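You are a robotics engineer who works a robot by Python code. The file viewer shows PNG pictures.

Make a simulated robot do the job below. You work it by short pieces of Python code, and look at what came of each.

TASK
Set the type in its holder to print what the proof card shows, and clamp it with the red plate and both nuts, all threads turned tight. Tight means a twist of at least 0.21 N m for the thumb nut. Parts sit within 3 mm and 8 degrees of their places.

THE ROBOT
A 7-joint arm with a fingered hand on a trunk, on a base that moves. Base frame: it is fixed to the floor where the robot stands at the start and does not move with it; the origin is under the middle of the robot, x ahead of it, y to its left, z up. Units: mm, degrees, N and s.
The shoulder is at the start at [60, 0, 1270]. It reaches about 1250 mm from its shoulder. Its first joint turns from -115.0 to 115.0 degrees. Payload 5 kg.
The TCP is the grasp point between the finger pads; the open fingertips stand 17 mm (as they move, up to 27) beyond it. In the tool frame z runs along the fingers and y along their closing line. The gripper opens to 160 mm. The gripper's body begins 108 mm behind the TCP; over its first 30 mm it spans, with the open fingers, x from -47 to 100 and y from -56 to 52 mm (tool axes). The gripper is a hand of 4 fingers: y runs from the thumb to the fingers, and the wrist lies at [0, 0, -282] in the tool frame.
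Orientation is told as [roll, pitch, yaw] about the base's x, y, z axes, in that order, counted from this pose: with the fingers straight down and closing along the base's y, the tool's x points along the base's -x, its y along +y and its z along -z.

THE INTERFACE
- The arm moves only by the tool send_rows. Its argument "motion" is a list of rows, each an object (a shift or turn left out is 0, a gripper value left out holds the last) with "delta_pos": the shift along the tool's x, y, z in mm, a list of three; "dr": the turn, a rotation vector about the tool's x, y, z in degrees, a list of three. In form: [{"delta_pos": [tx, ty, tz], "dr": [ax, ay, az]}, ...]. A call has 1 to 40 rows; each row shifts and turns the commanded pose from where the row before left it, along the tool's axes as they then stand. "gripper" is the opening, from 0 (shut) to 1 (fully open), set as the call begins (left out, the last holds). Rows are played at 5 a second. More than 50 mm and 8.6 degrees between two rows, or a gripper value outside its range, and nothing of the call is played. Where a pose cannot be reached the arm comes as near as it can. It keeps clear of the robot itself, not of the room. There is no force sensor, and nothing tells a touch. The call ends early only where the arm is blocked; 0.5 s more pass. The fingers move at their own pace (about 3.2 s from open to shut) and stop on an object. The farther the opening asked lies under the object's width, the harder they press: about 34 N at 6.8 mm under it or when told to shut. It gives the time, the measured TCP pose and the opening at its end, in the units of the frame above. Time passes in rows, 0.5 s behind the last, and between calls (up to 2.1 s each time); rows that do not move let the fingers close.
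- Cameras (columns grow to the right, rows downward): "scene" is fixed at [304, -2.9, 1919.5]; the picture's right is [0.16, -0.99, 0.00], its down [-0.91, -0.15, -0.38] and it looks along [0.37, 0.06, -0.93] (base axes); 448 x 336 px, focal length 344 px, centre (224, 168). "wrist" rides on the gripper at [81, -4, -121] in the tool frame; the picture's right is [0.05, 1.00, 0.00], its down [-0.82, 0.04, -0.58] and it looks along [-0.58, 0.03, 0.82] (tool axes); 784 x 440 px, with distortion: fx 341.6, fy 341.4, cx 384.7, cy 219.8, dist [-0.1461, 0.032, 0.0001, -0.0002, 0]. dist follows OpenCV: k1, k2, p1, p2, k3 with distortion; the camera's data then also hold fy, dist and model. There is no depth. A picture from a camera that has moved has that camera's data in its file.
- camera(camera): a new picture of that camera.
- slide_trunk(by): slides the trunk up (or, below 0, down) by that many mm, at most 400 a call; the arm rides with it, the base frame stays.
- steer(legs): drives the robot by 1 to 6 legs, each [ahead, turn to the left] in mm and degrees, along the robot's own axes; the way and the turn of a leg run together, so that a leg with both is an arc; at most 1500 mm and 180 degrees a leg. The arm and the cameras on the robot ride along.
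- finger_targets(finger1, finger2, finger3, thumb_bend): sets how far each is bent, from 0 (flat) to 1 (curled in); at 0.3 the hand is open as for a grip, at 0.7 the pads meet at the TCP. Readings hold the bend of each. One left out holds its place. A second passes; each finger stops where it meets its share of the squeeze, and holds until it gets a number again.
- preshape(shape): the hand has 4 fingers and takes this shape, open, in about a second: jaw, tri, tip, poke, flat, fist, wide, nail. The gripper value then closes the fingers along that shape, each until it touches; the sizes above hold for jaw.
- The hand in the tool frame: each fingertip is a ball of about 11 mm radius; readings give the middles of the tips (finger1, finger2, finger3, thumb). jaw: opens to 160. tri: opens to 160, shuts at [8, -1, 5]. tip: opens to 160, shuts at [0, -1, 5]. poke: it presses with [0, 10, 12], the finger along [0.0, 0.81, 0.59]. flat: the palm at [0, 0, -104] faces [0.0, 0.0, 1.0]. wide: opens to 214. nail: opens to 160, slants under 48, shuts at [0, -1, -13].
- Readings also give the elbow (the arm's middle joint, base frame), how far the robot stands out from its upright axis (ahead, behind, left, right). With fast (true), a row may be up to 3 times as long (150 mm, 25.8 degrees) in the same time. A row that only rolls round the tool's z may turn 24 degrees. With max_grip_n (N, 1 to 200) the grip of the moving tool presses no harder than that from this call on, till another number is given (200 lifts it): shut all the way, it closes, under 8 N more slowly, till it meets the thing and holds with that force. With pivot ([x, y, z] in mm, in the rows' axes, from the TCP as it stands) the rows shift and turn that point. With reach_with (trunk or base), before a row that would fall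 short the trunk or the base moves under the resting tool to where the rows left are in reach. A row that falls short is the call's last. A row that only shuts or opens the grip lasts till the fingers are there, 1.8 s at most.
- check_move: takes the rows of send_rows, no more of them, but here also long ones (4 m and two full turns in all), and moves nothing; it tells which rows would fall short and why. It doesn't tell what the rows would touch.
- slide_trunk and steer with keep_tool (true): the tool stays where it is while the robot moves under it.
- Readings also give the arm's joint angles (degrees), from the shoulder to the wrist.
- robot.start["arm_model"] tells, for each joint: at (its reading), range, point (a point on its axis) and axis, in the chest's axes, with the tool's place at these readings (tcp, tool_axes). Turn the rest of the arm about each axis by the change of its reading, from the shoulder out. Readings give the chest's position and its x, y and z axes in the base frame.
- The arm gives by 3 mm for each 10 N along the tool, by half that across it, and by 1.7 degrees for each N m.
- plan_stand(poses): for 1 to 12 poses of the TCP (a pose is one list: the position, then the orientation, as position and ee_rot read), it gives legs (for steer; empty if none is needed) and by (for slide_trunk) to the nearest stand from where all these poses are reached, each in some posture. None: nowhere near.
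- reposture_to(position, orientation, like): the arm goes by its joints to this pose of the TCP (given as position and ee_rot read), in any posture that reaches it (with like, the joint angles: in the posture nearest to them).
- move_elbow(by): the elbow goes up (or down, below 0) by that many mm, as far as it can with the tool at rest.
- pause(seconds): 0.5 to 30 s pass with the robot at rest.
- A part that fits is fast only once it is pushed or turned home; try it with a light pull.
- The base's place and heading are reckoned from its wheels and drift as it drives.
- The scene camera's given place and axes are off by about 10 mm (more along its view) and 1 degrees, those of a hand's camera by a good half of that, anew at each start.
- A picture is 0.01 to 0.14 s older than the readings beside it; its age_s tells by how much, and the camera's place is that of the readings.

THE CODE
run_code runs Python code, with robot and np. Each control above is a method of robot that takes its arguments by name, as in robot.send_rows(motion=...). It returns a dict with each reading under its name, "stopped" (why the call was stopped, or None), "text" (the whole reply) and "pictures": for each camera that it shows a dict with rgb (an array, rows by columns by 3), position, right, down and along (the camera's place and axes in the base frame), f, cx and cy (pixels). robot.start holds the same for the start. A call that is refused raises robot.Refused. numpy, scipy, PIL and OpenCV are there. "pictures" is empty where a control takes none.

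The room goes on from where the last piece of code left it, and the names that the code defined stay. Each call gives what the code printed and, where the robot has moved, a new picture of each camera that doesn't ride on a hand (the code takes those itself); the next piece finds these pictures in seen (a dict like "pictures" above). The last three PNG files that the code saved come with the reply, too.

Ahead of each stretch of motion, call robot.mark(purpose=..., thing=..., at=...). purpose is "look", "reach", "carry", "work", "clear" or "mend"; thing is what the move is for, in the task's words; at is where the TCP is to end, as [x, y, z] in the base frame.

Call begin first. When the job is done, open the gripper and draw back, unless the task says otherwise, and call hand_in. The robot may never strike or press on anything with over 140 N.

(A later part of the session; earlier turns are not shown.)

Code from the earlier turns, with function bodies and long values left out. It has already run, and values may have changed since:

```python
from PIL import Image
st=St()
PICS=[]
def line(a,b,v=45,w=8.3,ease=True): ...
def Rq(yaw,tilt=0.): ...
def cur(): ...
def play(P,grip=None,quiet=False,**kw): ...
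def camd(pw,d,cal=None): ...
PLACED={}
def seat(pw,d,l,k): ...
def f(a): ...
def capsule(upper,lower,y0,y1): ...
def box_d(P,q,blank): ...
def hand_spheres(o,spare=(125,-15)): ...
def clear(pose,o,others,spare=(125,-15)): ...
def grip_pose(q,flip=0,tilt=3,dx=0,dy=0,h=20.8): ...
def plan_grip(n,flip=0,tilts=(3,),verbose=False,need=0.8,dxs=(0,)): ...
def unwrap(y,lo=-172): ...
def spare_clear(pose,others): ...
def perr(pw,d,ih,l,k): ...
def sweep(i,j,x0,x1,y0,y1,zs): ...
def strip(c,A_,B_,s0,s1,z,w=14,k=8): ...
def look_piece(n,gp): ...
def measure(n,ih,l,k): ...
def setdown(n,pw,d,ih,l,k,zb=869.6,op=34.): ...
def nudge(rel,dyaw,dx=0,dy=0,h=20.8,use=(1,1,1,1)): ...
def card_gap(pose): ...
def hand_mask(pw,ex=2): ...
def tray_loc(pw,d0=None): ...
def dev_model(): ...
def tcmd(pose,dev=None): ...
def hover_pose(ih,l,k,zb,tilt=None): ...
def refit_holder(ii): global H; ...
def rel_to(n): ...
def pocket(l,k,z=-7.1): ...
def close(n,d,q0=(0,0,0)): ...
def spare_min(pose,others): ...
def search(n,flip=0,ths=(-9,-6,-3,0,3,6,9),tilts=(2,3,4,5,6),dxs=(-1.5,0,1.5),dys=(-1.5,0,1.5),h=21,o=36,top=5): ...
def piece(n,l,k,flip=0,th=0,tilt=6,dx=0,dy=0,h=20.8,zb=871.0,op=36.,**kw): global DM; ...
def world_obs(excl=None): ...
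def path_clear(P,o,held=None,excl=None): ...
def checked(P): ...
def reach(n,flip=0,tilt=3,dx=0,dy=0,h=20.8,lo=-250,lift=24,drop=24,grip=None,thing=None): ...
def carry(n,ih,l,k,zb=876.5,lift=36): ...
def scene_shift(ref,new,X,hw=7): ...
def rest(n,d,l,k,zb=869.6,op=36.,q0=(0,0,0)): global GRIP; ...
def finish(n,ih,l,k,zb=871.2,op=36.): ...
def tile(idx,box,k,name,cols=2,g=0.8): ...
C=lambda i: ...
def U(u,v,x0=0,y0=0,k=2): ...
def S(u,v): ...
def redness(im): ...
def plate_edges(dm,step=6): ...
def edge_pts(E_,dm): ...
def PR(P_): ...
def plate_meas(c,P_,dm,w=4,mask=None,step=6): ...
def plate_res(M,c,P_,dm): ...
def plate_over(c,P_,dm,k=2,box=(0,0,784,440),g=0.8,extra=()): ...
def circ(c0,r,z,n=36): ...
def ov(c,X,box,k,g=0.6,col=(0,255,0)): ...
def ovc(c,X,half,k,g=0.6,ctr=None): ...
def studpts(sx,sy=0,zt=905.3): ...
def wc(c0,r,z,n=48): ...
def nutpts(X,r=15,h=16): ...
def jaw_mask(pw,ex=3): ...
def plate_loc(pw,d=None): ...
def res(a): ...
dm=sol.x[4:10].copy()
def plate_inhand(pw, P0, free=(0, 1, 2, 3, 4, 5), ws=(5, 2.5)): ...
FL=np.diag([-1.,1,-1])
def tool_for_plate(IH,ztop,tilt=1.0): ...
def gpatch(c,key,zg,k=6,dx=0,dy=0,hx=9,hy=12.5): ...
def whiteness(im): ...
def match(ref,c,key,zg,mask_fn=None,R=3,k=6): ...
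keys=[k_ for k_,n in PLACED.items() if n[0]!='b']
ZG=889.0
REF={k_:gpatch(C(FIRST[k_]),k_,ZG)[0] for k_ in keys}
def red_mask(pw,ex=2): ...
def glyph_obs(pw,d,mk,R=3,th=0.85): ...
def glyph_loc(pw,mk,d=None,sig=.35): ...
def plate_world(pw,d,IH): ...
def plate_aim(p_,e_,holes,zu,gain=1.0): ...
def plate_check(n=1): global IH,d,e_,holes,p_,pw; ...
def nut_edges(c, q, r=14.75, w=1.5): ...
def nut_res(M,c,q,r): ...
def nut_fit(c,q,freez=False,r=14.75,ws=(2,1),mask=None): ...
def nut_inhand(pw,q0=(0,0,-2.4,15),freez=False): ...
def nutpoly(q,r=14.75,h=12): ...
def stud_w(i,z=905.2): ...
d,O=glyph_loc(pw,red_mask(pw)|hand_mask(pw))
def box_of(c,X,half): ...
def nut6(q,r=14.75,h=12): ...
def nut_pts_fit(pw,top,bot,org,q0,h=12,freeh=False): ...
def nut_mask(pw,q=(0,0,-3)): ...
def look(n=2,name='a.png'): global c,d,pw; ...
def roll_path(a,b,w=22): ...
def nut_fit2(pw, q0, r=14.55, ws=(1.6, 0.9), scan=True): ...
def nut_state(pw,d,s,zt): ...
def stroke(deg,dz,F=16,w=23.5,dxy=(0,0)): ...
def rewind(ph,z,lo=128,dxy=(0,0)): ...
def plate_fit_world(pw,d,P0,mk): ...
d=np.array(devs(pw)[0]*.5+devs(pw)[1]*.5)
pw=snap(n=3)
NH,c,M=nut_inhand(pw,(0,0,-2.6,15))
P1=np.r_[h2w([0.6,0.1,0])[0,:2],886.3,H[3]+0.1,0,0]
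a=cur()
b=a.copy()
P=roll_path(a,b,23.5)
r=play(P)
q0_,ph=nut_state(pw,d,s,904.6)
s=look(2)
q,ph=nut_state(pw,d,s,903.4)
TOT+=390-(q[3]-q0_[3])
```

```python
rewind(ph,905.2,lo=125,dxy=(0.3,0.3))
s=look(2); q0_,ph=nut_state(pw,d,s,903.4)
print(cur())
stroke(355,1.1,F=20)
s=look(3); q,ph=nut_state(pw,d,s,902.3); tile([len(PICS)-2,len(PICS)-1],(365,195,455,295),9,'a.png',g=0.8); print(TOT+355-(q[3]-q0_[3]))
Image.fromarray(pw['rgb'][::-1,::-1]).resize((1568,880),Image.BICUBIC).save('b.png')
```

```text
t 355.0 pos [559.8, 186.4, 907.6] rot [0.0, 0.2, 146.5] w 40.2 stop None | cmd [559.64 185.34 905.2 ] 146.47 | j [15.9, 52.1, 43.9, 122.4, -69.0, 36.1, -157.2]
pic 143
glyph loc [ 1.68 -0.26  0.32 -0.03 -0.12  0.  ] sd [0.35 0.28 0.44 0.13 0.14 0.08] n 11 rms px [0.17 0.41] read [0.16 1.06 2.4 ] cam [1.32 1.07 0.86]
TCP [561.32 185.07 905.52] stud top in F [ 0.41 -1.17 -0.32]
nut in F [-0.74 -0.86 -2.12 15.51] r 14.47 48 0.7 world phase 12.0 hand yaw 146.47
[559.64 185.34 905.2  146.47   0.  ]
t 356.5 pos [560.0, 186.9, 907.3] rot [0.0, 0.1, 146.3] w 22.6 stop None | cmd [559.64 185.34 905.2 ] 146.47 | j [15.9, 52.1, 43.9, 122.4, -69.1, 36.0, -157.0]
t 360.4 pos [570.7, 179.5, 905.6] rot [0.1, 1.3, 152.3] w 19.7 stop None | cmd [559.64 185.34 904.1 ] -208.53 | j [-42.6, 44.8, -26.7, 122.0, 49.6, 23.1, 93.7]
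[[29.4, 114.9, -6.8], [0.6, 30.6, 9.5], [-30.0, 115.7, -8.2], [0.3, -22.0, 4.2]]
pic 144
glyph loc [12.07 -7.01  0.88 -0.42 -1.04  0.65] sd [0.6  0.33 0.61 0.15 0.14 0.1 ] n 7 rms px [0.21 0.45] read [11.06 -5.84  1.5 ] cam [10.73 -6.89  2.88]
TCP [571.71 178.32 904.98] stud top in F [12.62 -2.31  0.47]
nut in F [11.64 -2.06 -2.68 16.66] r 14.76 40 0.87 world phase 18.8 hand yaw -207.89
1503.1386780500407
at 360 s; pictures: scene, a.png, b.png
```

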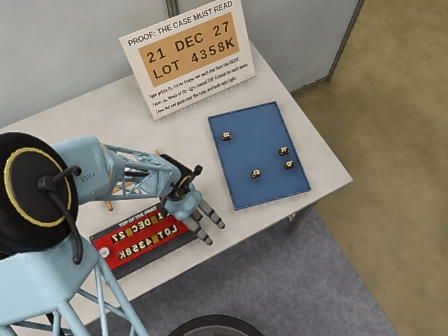

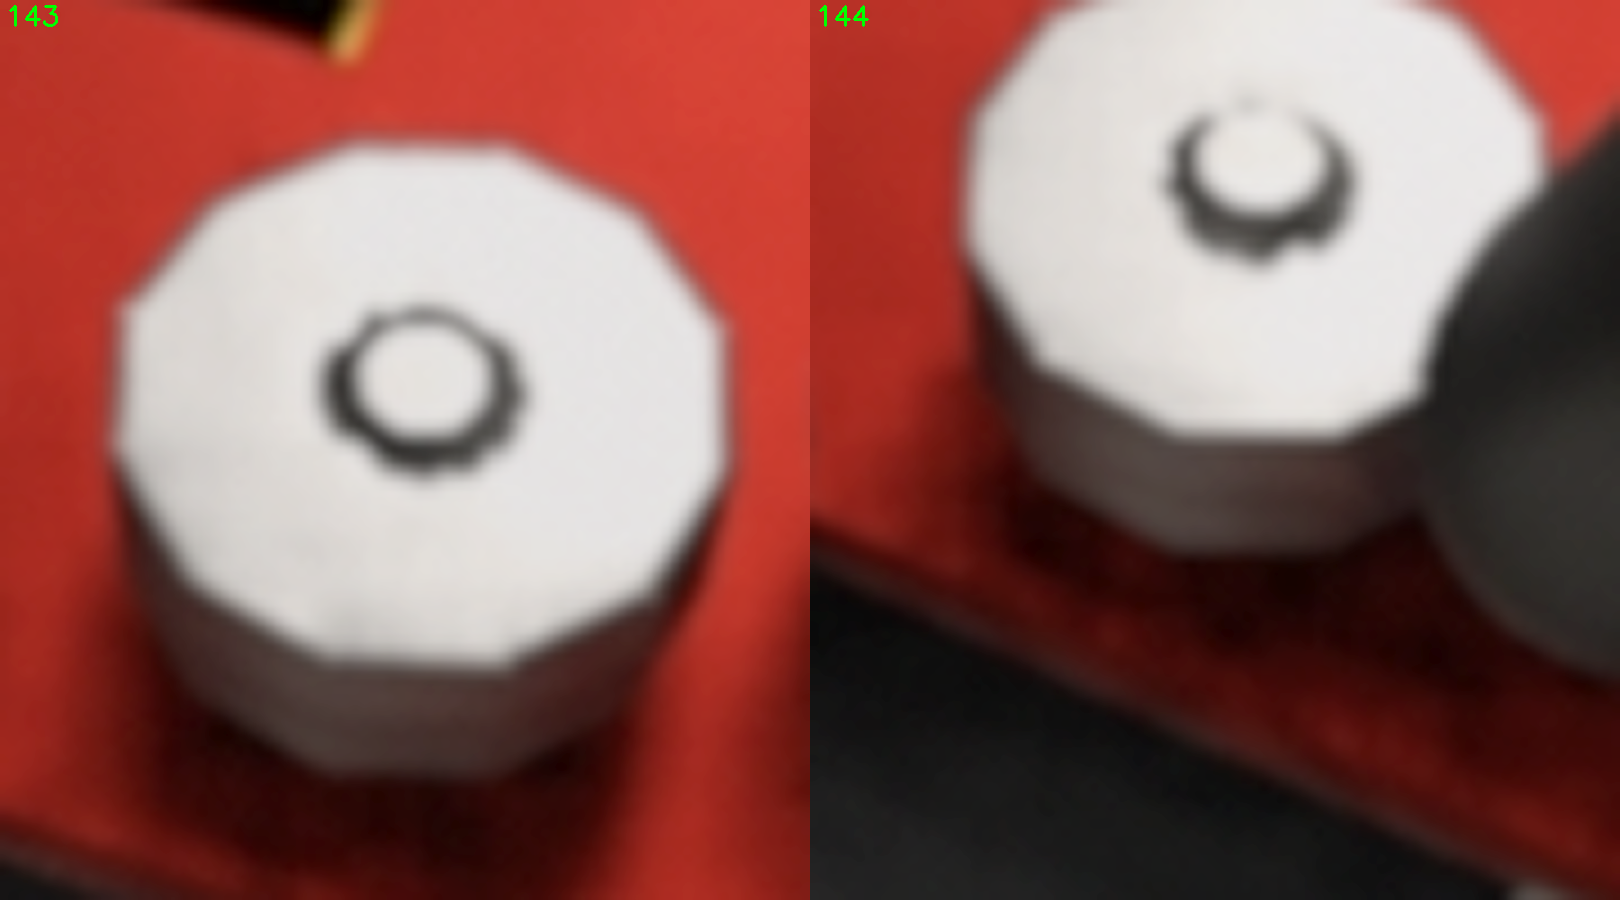

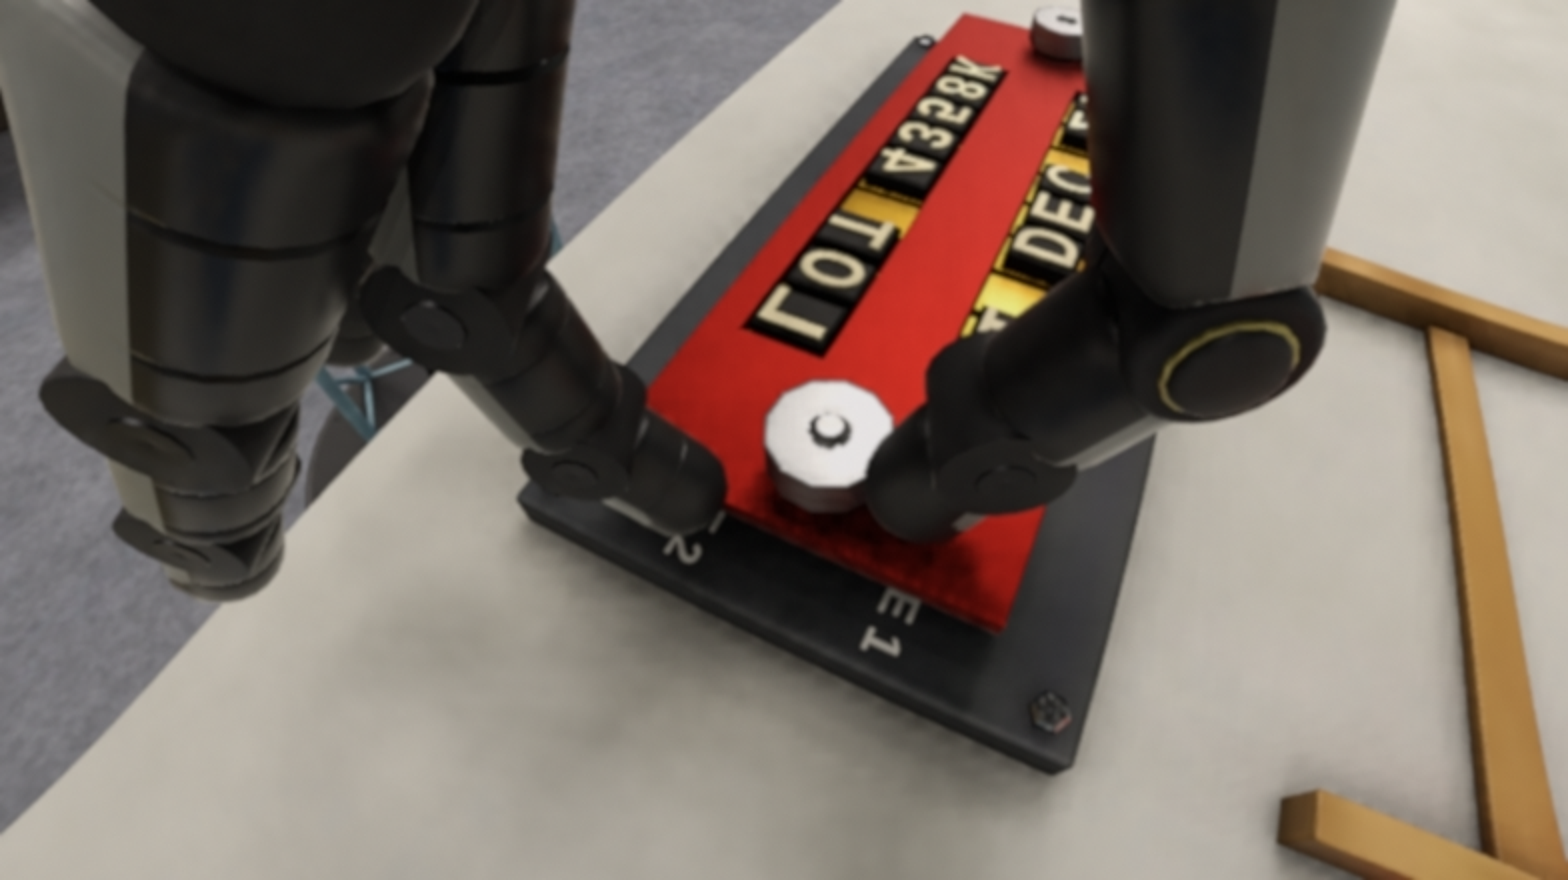

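```python
a=cur(); b=a.copy(); b[:3]+=[7,-4,3.5]; e_=a.copy(); e_[2]+=6
robot.mark(purpose='clear',thing='thumb nut',at=[float(v) for v in stud_w(1,911)])
r=play([b,b+[0,0,1.5,0,0],(b+e_)/2+[0,0,1.2,0,0],e_],grip=46/160); print(r['fingertips'])
s=look(3); q,ph=nut_state(pw,d,s,902.3); tile([len(PICS)-2,len(PICS)-1],(365,175,455,295),9,'a.png',g=0.8)
Image.fromarray(plate_over(c,P1,dm)).save('b.png')
```

```text
t 361.8 pos [561.1, 185.2, 911.0] rot [-0.1, 0.0, 151.3] w 46.3 stop None | cmd [559.64 185.34 910.1 ] -208.53 | j [-43.0, 44.2, -26.9, 122.5, 49.6, 24.6, 94.8]
[[29.6, 124.6, -15.0], [0.3, 34.1, 5.7], [-30.2, 124.0, -14.4], [0.0, -36.9, 3.7]]
pic 145
glyph loc [ 2.15 -0.78  0.35  0.11 -0.02 -0.08] sd [0.35 0.26 0.4  0.1  0.11 0.08] n 11 rms px [0.23 0.39] read [ 1.46 -0.14  0.9 ] cam [1.38 1.01 1.73]
TCP [561.79 184.56 910.45] stud top in F [ 0.96 -1.42 -5.25]
nut in F [-0.17 -1.14 -8.15 17.34] r 14.5 48 0.68 world phase 18.7 hand yaw -208.61
at 362 s; pictures: scene, a.png, b.png
```

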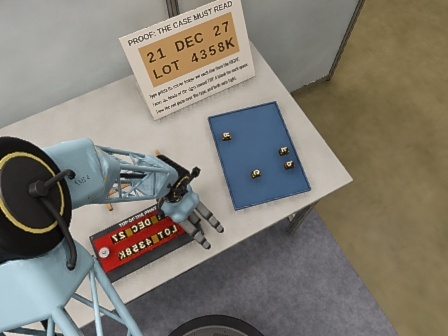

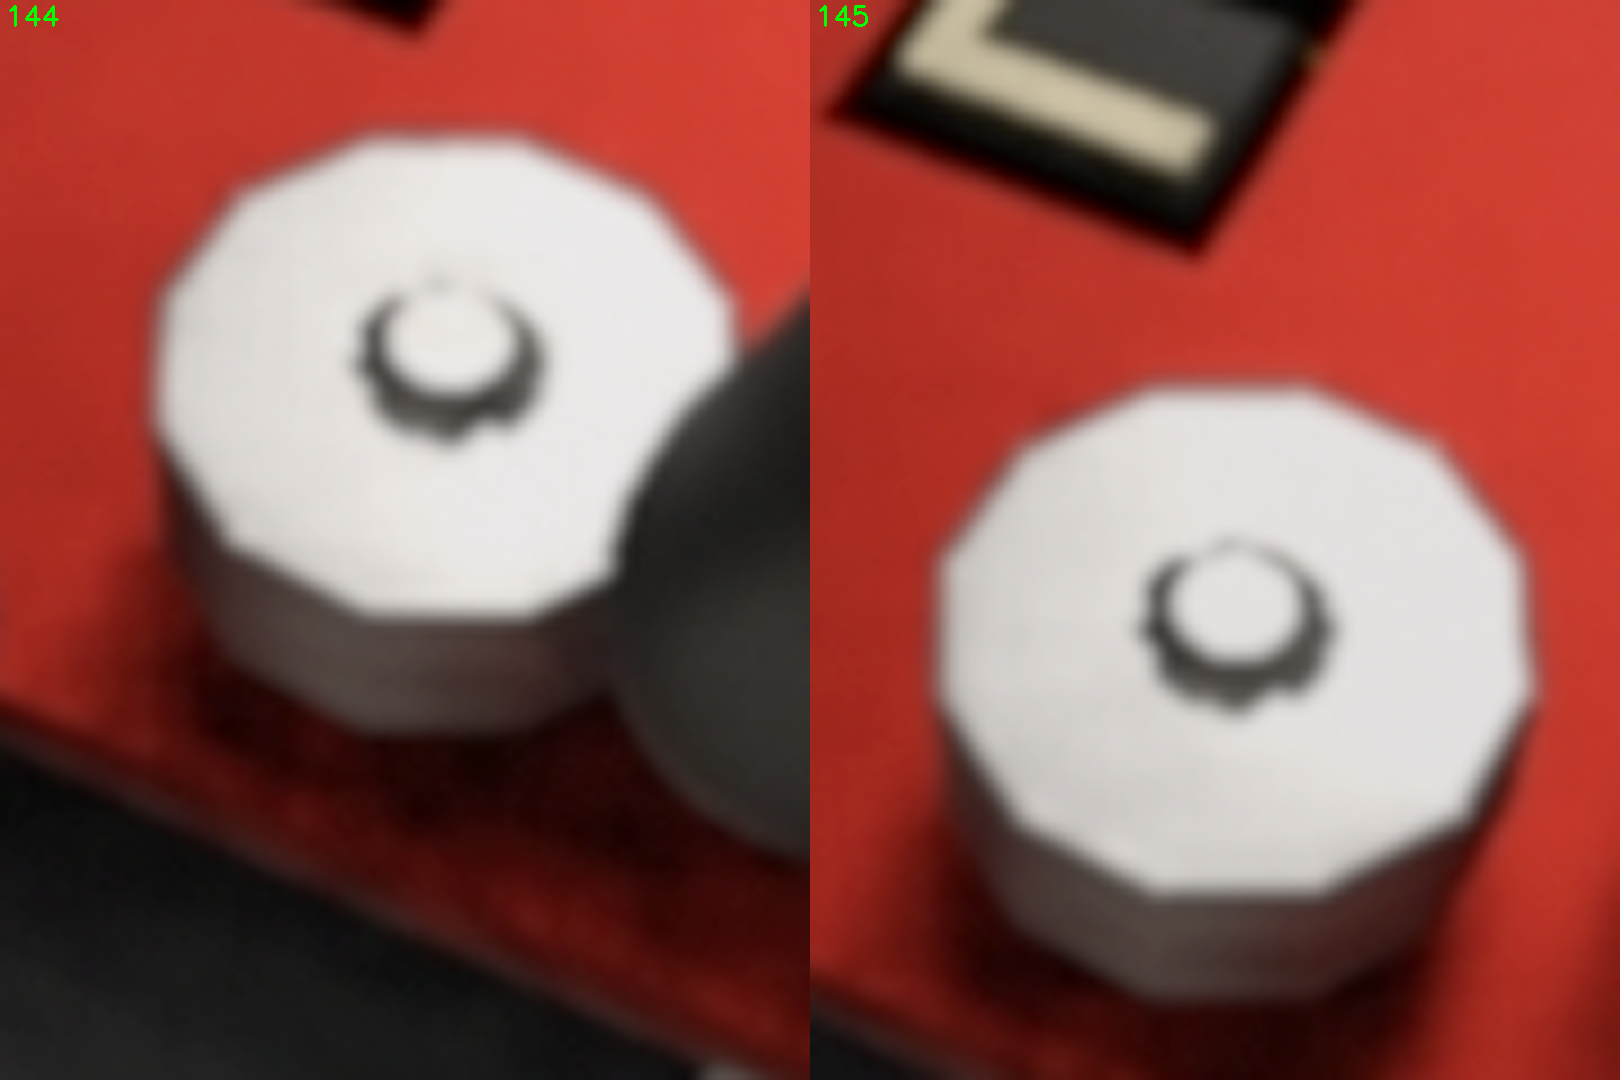

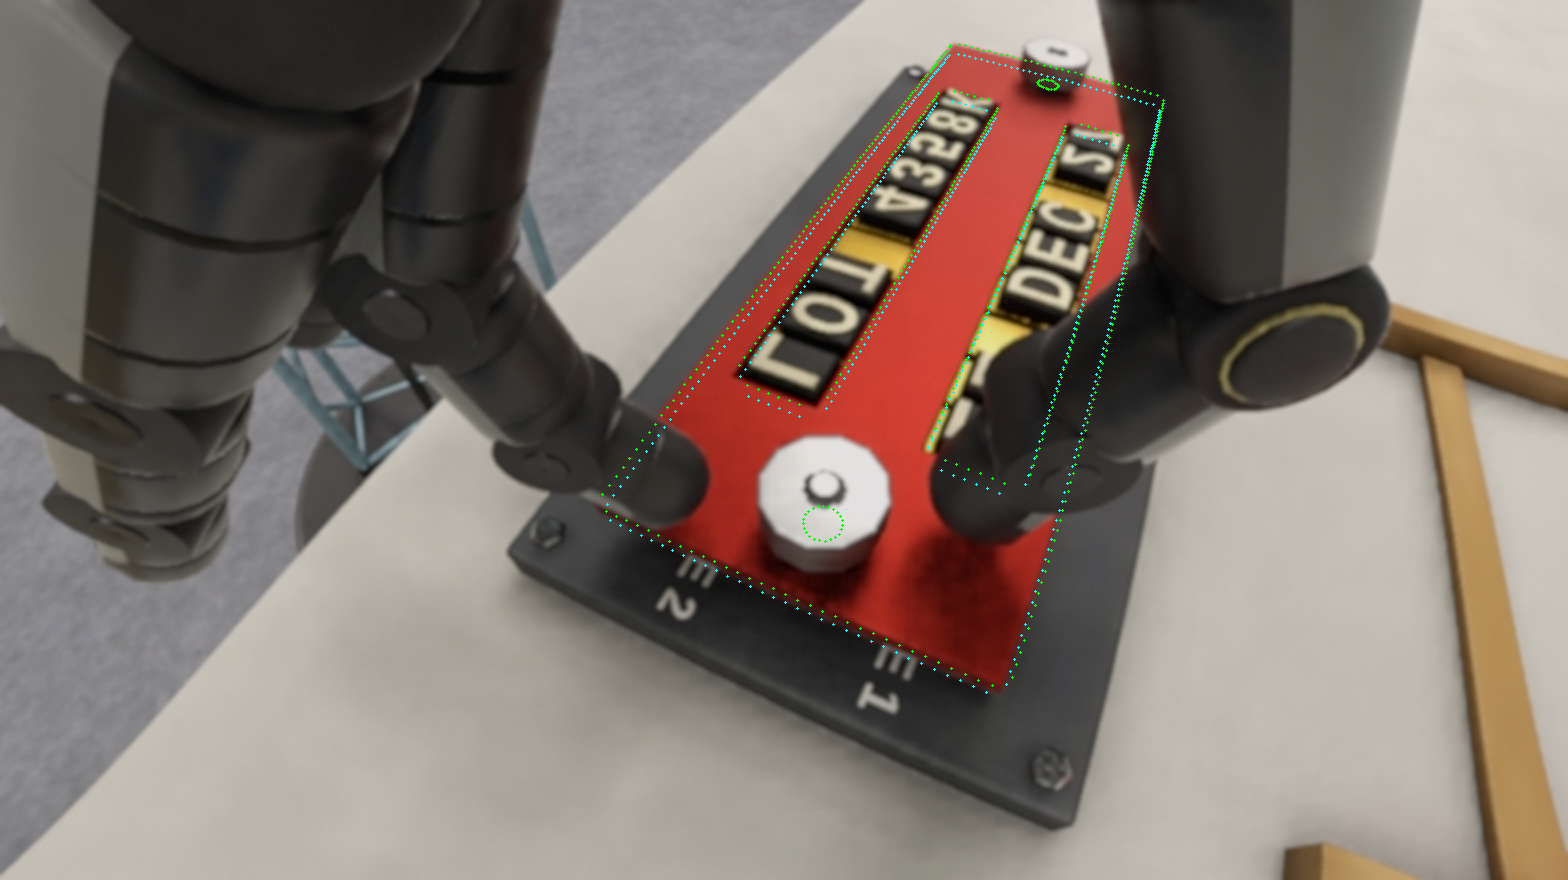

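```python
def reltrack(p0,p1,box=None):
    # hand's turn and shift between two nearby pictures, from the plate/holder texture (plane z=886)
    c0=camd(p0,p0['d']); g0=p0['rgb'].astype(np.float32); g1=p1['rgb'].astype(np.float32)
    return
def grab(n=4,zt=902.4):
    global s,q,ph
    s=look(n); q,ph=nut_state(pw,d,s,zt); print('   j',st.last['joint_angles'] if 'joint_angles' in st.last else [k for k in st.last if 'joint' in k],'rot',st.last['ee_rot'],'d_yaw',round(d[5],3))
a=cur(); a[:3]+=Rq(a[3],0)@FL@np.array([-0.2,-0.8,0]); a[2]=904.4
robot.mark(purpose='work',thing='thumb nut',at=[float(v) for v in stud_w(1,904.7)])
play(line(cur(),a,v=3,ease=False),grip=38/160)
r=play([cur()],grip=0.08,max_grip_n=20); print(r['fingertips'])
grab(); I0=len(PICS)-1
a=cur(); a[3]-=10; r=play(line(cur(),a,w=5,ease=False)); print(r['fingertips'])
grab(); tile([I0,len(PICS)-1],(365,195,455,295),9,'a.png',g=0.8)
```

```text
t 362.6 pos [558.5, 185.6, 904.2] rot [-0.1, 0.0, 151.4] w 32.1 stop None | cmd [560.2  185.94 904.4 ] -208.53 | j [-42.6, 44.9, -26.2, 122.3, 50.1, 24.0, 94.4]
t 363.6 pos [560.2, 186.3, 904.2] rot [0.0, -0.1, 151.5] w 27.7 stop None | cmd [560.2  185.94 904.4 ] -208.53 | j [-42.5, 44.9, -26.2, 122.2, 50.1, 24.0, 94.3]
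[[30.0, 109.6, -2.7], [0.2, 21.3, 5.1], [-30.3, 109.1, -3.4], [-0.4, -24.5, 3.3]]
pic 146
glyph loc [ 2.06 -0.38 -0.35  0.12 -0.02 -0.01] sd [0.51 0.3  0.49 0.12 0.12 0.08] n 7 rms px [0.21 0.48] read [ 0.    0.36 -0.2 ] cam [1.09 1.48 0.45]
TCP [562.26 185.56 904.05] stud top in F [ 0.9  -0.33  1.14]
nut in F [-0.31  0.01 -1.65 16.37] r 14.58 34 0.8 world phase 17.8 hand yaw -208.54
   j ['joint angles', "joints allow a turn about the tool's z of"] rot [0.0, -0.1, 151.5] d_yaw -0.013
t 364.4 pos [560.2, 186.4, 904.2] rot [-0.2, 0.0, 141.6] w 27.7 stop None | cmd [560.2  185.94 904.4 ] -218.53 | j [-44.2, 45.5, -28.2, 122.2, 52.9, 25.1, 102.0]
[[29.2, 97.4, 4.1], [0.2, 21.3, 5.1], [-30.2, 94.4, 5.4], [-0.4, -24.5, 3.3]]
pic 147
glyph loc [ 1.78 -0.09 -0.92  0.18  0.05  0.1 ] sd [0.34 0.3  0.39 0.1  0.1  0.08] n 11 rms px [0.22 0.38] read [ 0.    0.46 -0.2 ] cam [1.72 1.14 0.27]
TCP [561.98 185.85 903.48] stud top in F [ 0.54 -0.12  1.72]
nut in F [-0.7   0.1  -1.08 18.51] r 14.51 35 0.82 world phase 10.1 hand yaw -218.43
   j ['joint angles', "joints allow a turn about the tool's z of"] rot [-0.2, 0.0, 141.6] d_yaw 0.104
at 364 s; pictures: scene, a.png
```

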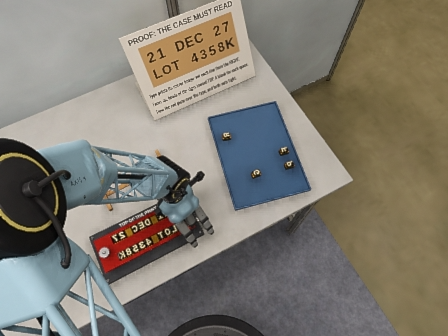

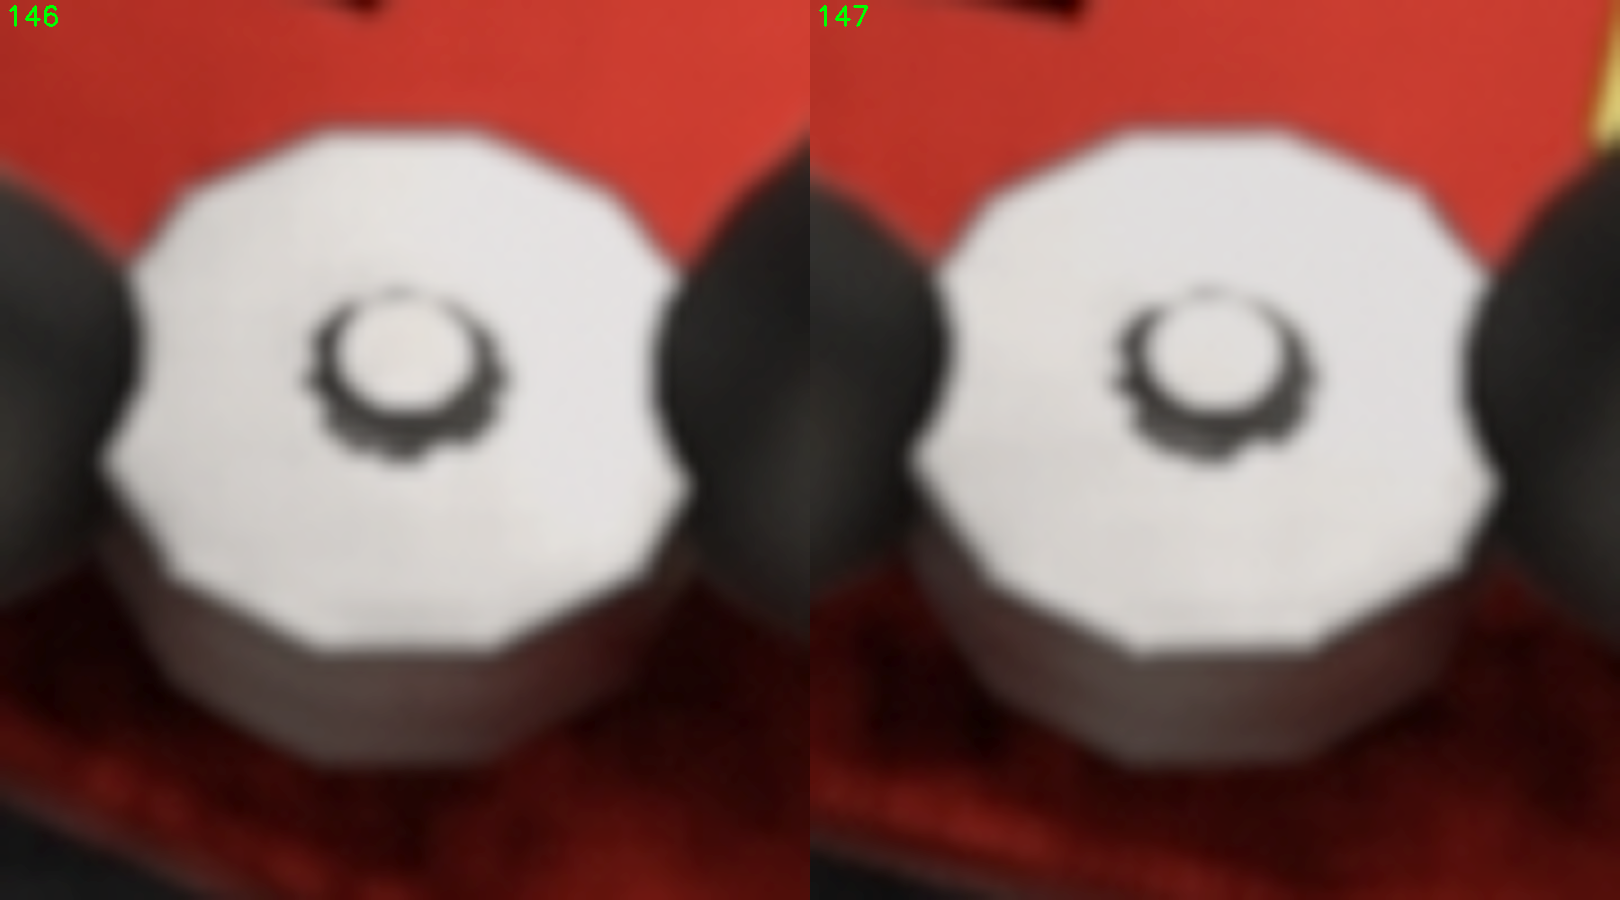

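```python
print(st.last["joints allow a turn about the tool's z of"])
def twist(deg,w=7.5,dz=0,zt=902.4):
    I0=len(PICS)-1; a=cur(); a[3]-=deg; a[2]-=dz; r=play(line(cur(),a,w=w,ease=False)); print(r['fingertips'])
    grab(4,zt); tile([I0,len(PICS)-1],(365,195,455,295),9,'a.png',g=0.8)
twist(15)
```

```text
[80.0, -360.0]
t 365.2 pos [560.1, 186.6, 904.5] rot [0.1, 0.0, 126.8] w 27.7 stop None | cmd [560.2  185.94 904.4 ] -233.53 | j [-46.9, 46.6, -31.5, 122.2, 56.3, 27.1, 114.1]
[[29.2, 97.4, 4.1], [0.0, 22.5, 4.9], [-29.7, 94.2, 4.5], [-0.4, -24.5, 3.3]]
pic 148
glyph loc [ 1.7  -0.23 -0.65  0.16  0.1   0.29] sd [0.22 0.31 0.36 0.1  0.12 0.08] n 13 rms px [0.34 0.31] read [-0.1   0.66  0.1 ] cam [ 0.71  1.48 -0.81]
TCP [561.9  185.72 903.75] stud top in F [ 0.61 -0.12  1.45]
nut in F [-0.84  0.15 -1.35 21.72] r 14.52 37 0.79 world phase 28.5 hand yaw -233.25
   j ['joint angles', "joints allow a turn about the tool's z of"] rot [0.1, 0.0, 126.8] d_yaw 0.285
at 365 s; pictures: scene, a.png
```

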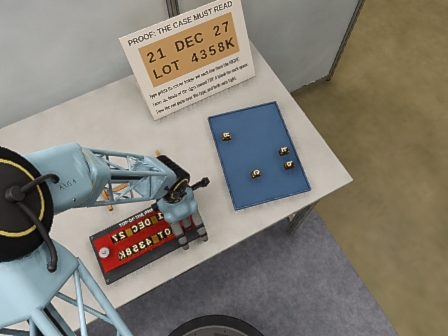

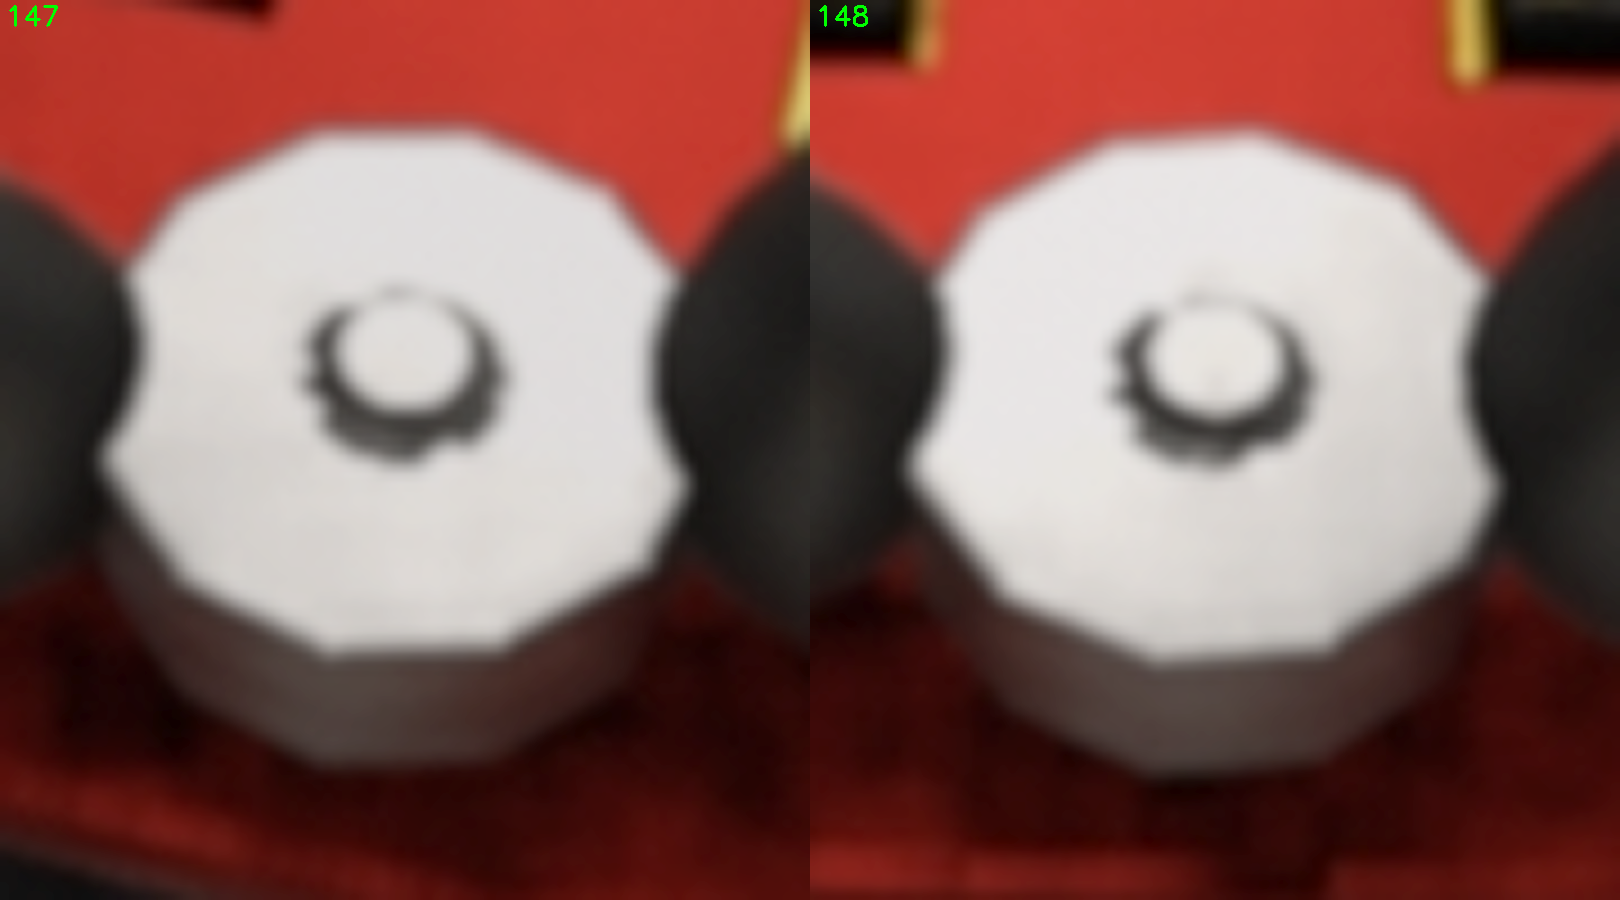

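```python
twist(12,w=6)
print(np.round(np.c_[O[:,6:],np.zeros(len(O))],1)[:0])
out={k_:match(REF[k_],c,k_,ZG,red_mask(pw)|hand_mask(pw)|nut_mask(pw)) for k_ in keys}
print({PLACED[k_]:np.round(v,2).tolist() for k_,v in out.items() if v})
Image.fromarray(pw['rgb'][::-1,::-1]).resize((1568,880),Image.BICUBIC).save('b.png')
```

```text
t 366.3 pos [560.3, 186.5, 904.5] rot [0.1, 0.1, 114.6] w 27.3 stop None | cmd [560.2  185.94 904.4 ] -245.53 | j [-48.8, 47.4, -33.9, 122.2, 59.1, 28.5, 124.1]
[[29.2, 97.4, 4.1], [0.0, 22.5, 4.9], [-29.7, 94.2, 4.5], [-0.4, -24.5, 3.3]]
pic 149
glyph loc [ 1.97 -0.49 -0.14 -0.01 -0.    0.08] sd [0.21 0.31 0.35 0.1  0.12 0.07] n 11 rms px [0.15 0.27] read [0.1  0.56 0.1 ] cam [1.43 1.09 0.32]
TCP [562.17 185.45 904.26] stud top in F [0.97 0.15 0.94]
nut in F [-0.39  0.22 -1.86 20.4 ] r 14.62 37 0.78 world phase 15.0 hand yaw -245.45
   j ['joint angles', "joints allow a turn about the tool's z of"] rot [0.1, 0.1, 114.6] d_yaw 0.084
[]
{'2a': [-0.6, 0.06, 0.87], '1': [-0.06, 0.06, 0.97], 'D': [0.1, 0.05, 0.96], 'E': [0.06, -0.08, 0.95], 'C': [0.18, 0.12, 0.95], '2b': [-0.0, 0.11, 0.93], 'O': [-0.15, -0.01, 0.97], 'T': [-0.02, -0.0, 0.89], '4': [0.19, -0.25, 0.94], '3': [-0.05, 0.06, 0.94], '5': [0.33, -0.01, 0.93]}
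at 366 s; pictures: scene, a.png, b.png
```

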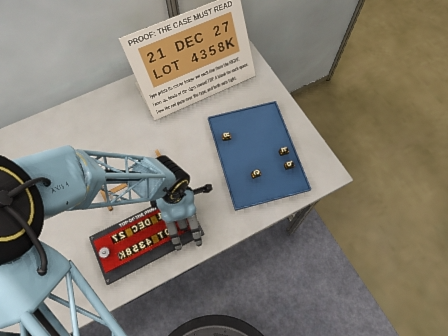

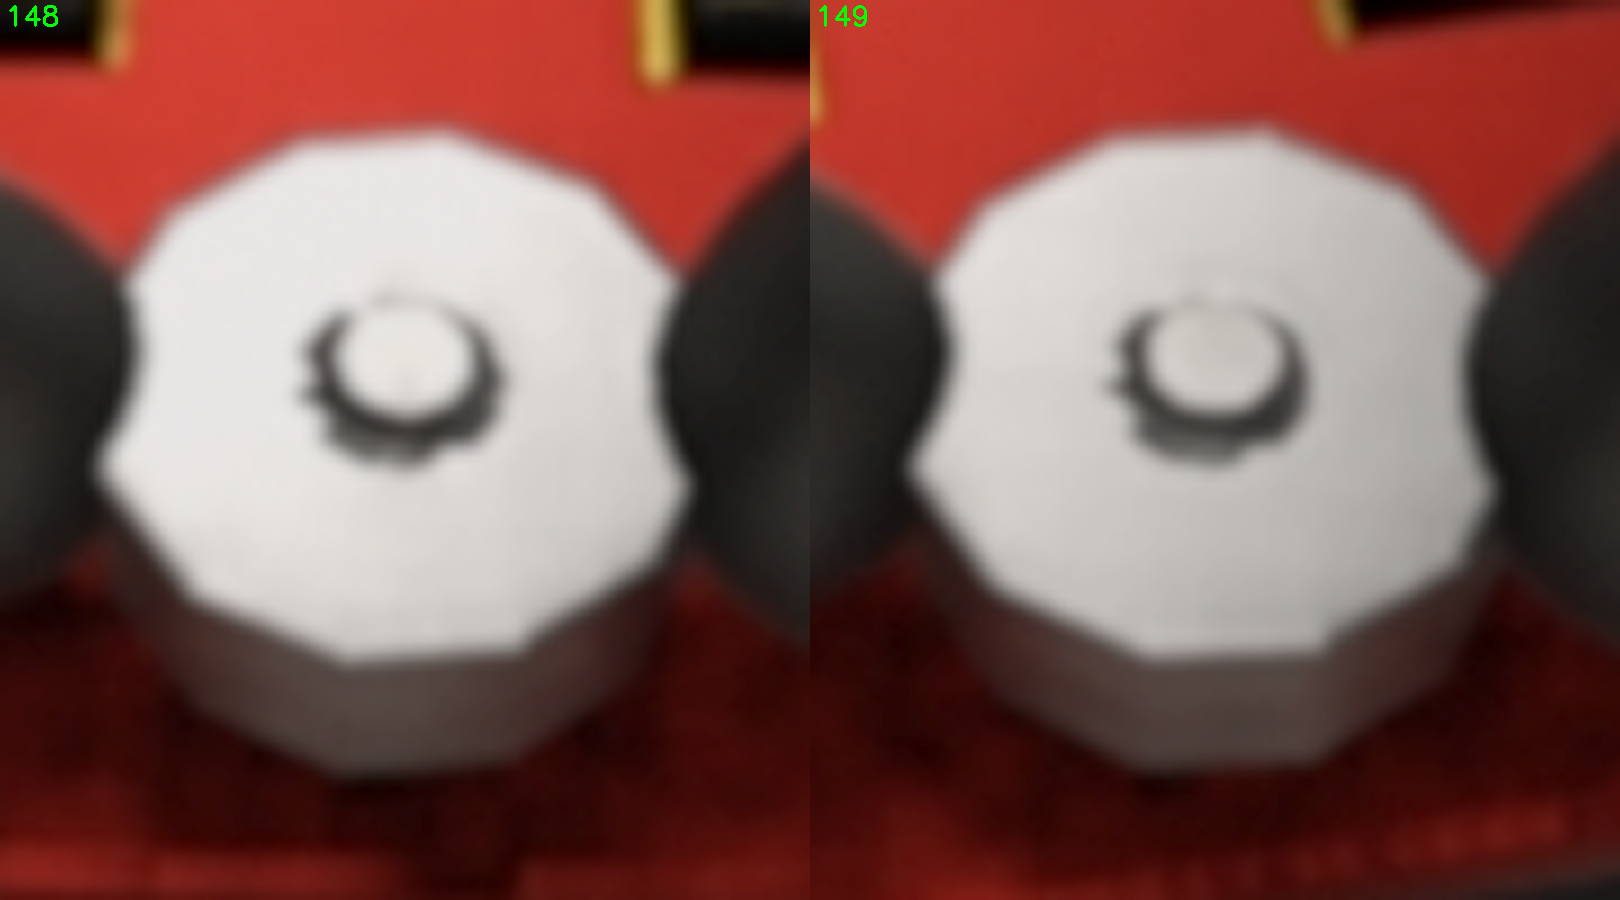

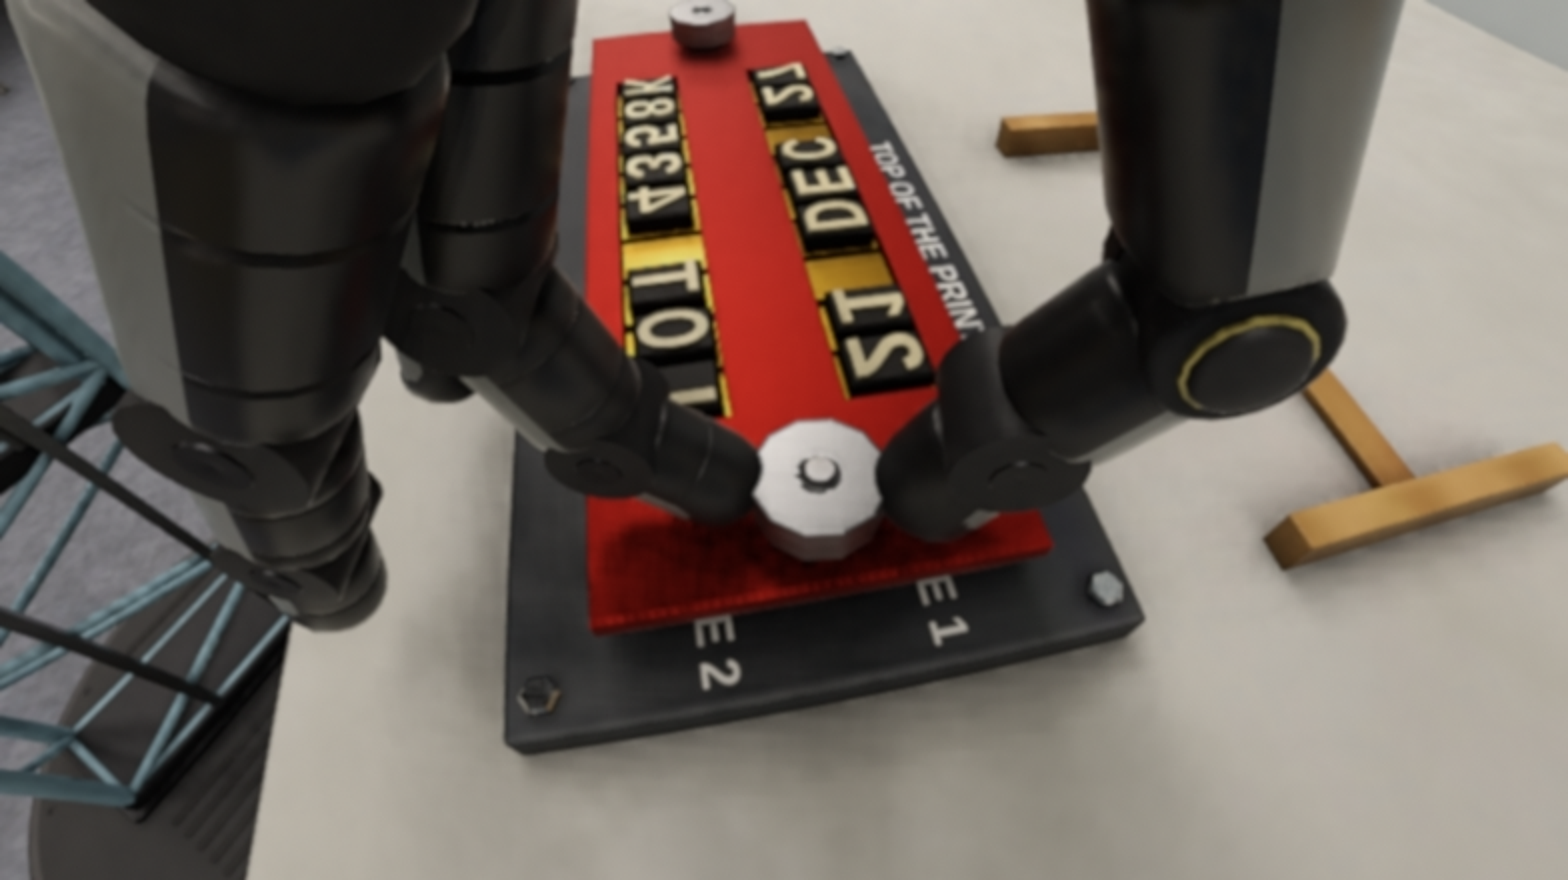

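```python
twist(30,w=7.5,dz=0.0,zt=902.3)
```

```text
t 367.5 pos [559.8, 182.6, 905.3] rot [0.0, 0.1, 84.2] w 27.3 stop None | cmd [560.2  185.94 904.4 ] -275.53 | j [-53.1, 50.0, -39.4, 122.2, 64.5, 32.4, 150.4]
[[29.2, 97.4, 4.1], [0.0, 22.5, 4.9], [-29.7, 94.2, 4.5], [-0.4, -24.5, 3.3]]
pic 150
glyph loc [ 1.62 -3.68 -0.04 -0.21  0.01 -0.32] sd [0.23 0.6  0.53 0.11 0.11 0.11] n 3 rms px [0.33 0.27] read [-0.4  -3.34  0.9 ] cam [ 0.58 -2.05 -0.03]
TCP [561.82 182.27 904.36] stud top in F [3.96 0.59 0.85]
nut in F [ 2.71  0.16 -2.06  7.1 ] r 15.04 36 0.82 world phase 1.2 hand yaw -275.85
   j ['joint angles', "joints allow a turn about the tool's z of"] rot [0.0, 0.1, 84.2] d_yaw -0.318
at 367 s; pictures: scene, a.png
```

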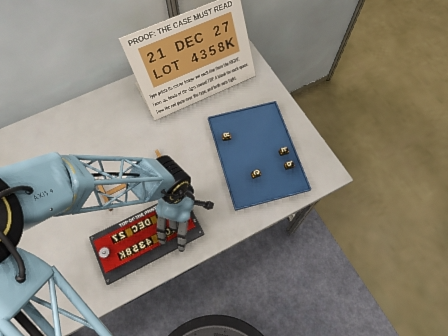

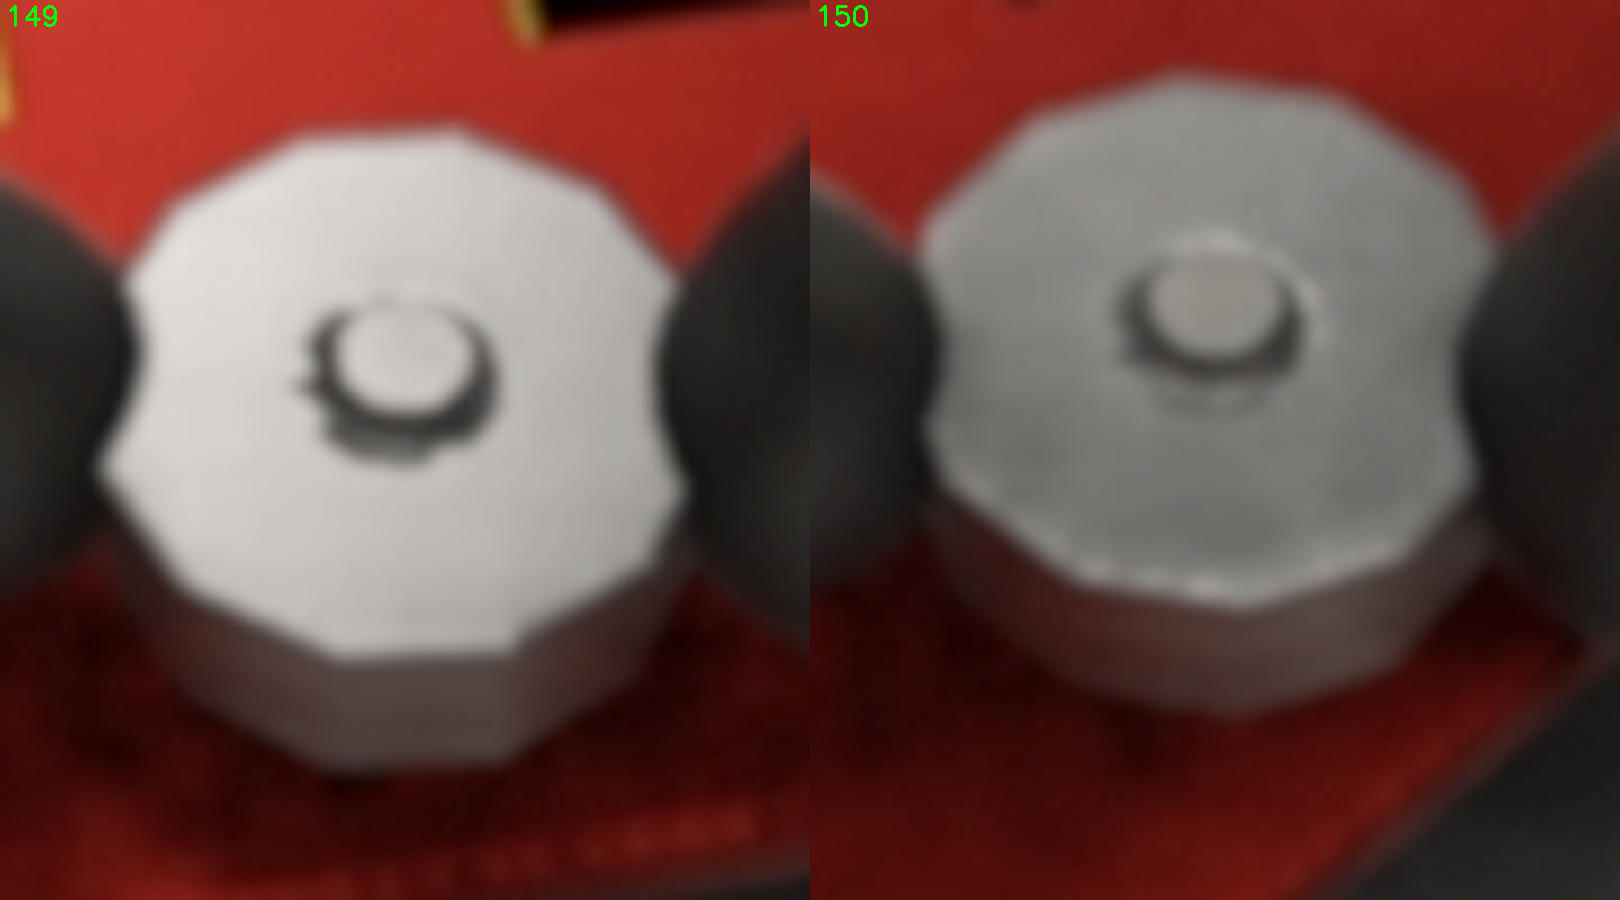

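```python
j0=np.array(st.last['joint angles']); I0=len(PICS)-1
r=play([cur()],grip=40/160); print('joint change',np.array(r['joint angles'])-j0)
grab(4,902.3); tile([I0,len(PICS)-1],(365,195,455,295),9,'a.png',g=0.8)
```

```text
t 369.0 pos [561.1, 186.3, 905.1] rot [-0.1, 0.0, 84.2] w 40.2 stop None | cmd [560.2  185.94 904.4 ] -275.53 | j [-53.2, 49.9, -39.4, 122.2, 64.6, 32.4, 150.4]
joint change [-0.1 -0.1  0.   0.   0.1  0.   0. ]
pic 151
glyph loc [ 2.23 -1.04  0.13 -0.03 -0.11 -0.18] sd [0.22 0.62 0.52 0.11 0.12 0.11] n 4 rms px [0.28 0.3 ] read [0.9  0.36 0.7 ] cam [1.57 1.54 0.53]
TCP [562.43 184.91 904.53] stud top in F [1.28 0.93 0.67]
nut in F [ 0.18  0.41 -2.23  7.43] r 15.02 48 0.51 world phase 1.7 hand yaw -275.72
   j ['joint angles', "joints allow a turn about the tool's z of"] rot [-0.1, 0.0, 84.2] d_yaw -0.184
at 369 s; pictures: scene, a.png
```

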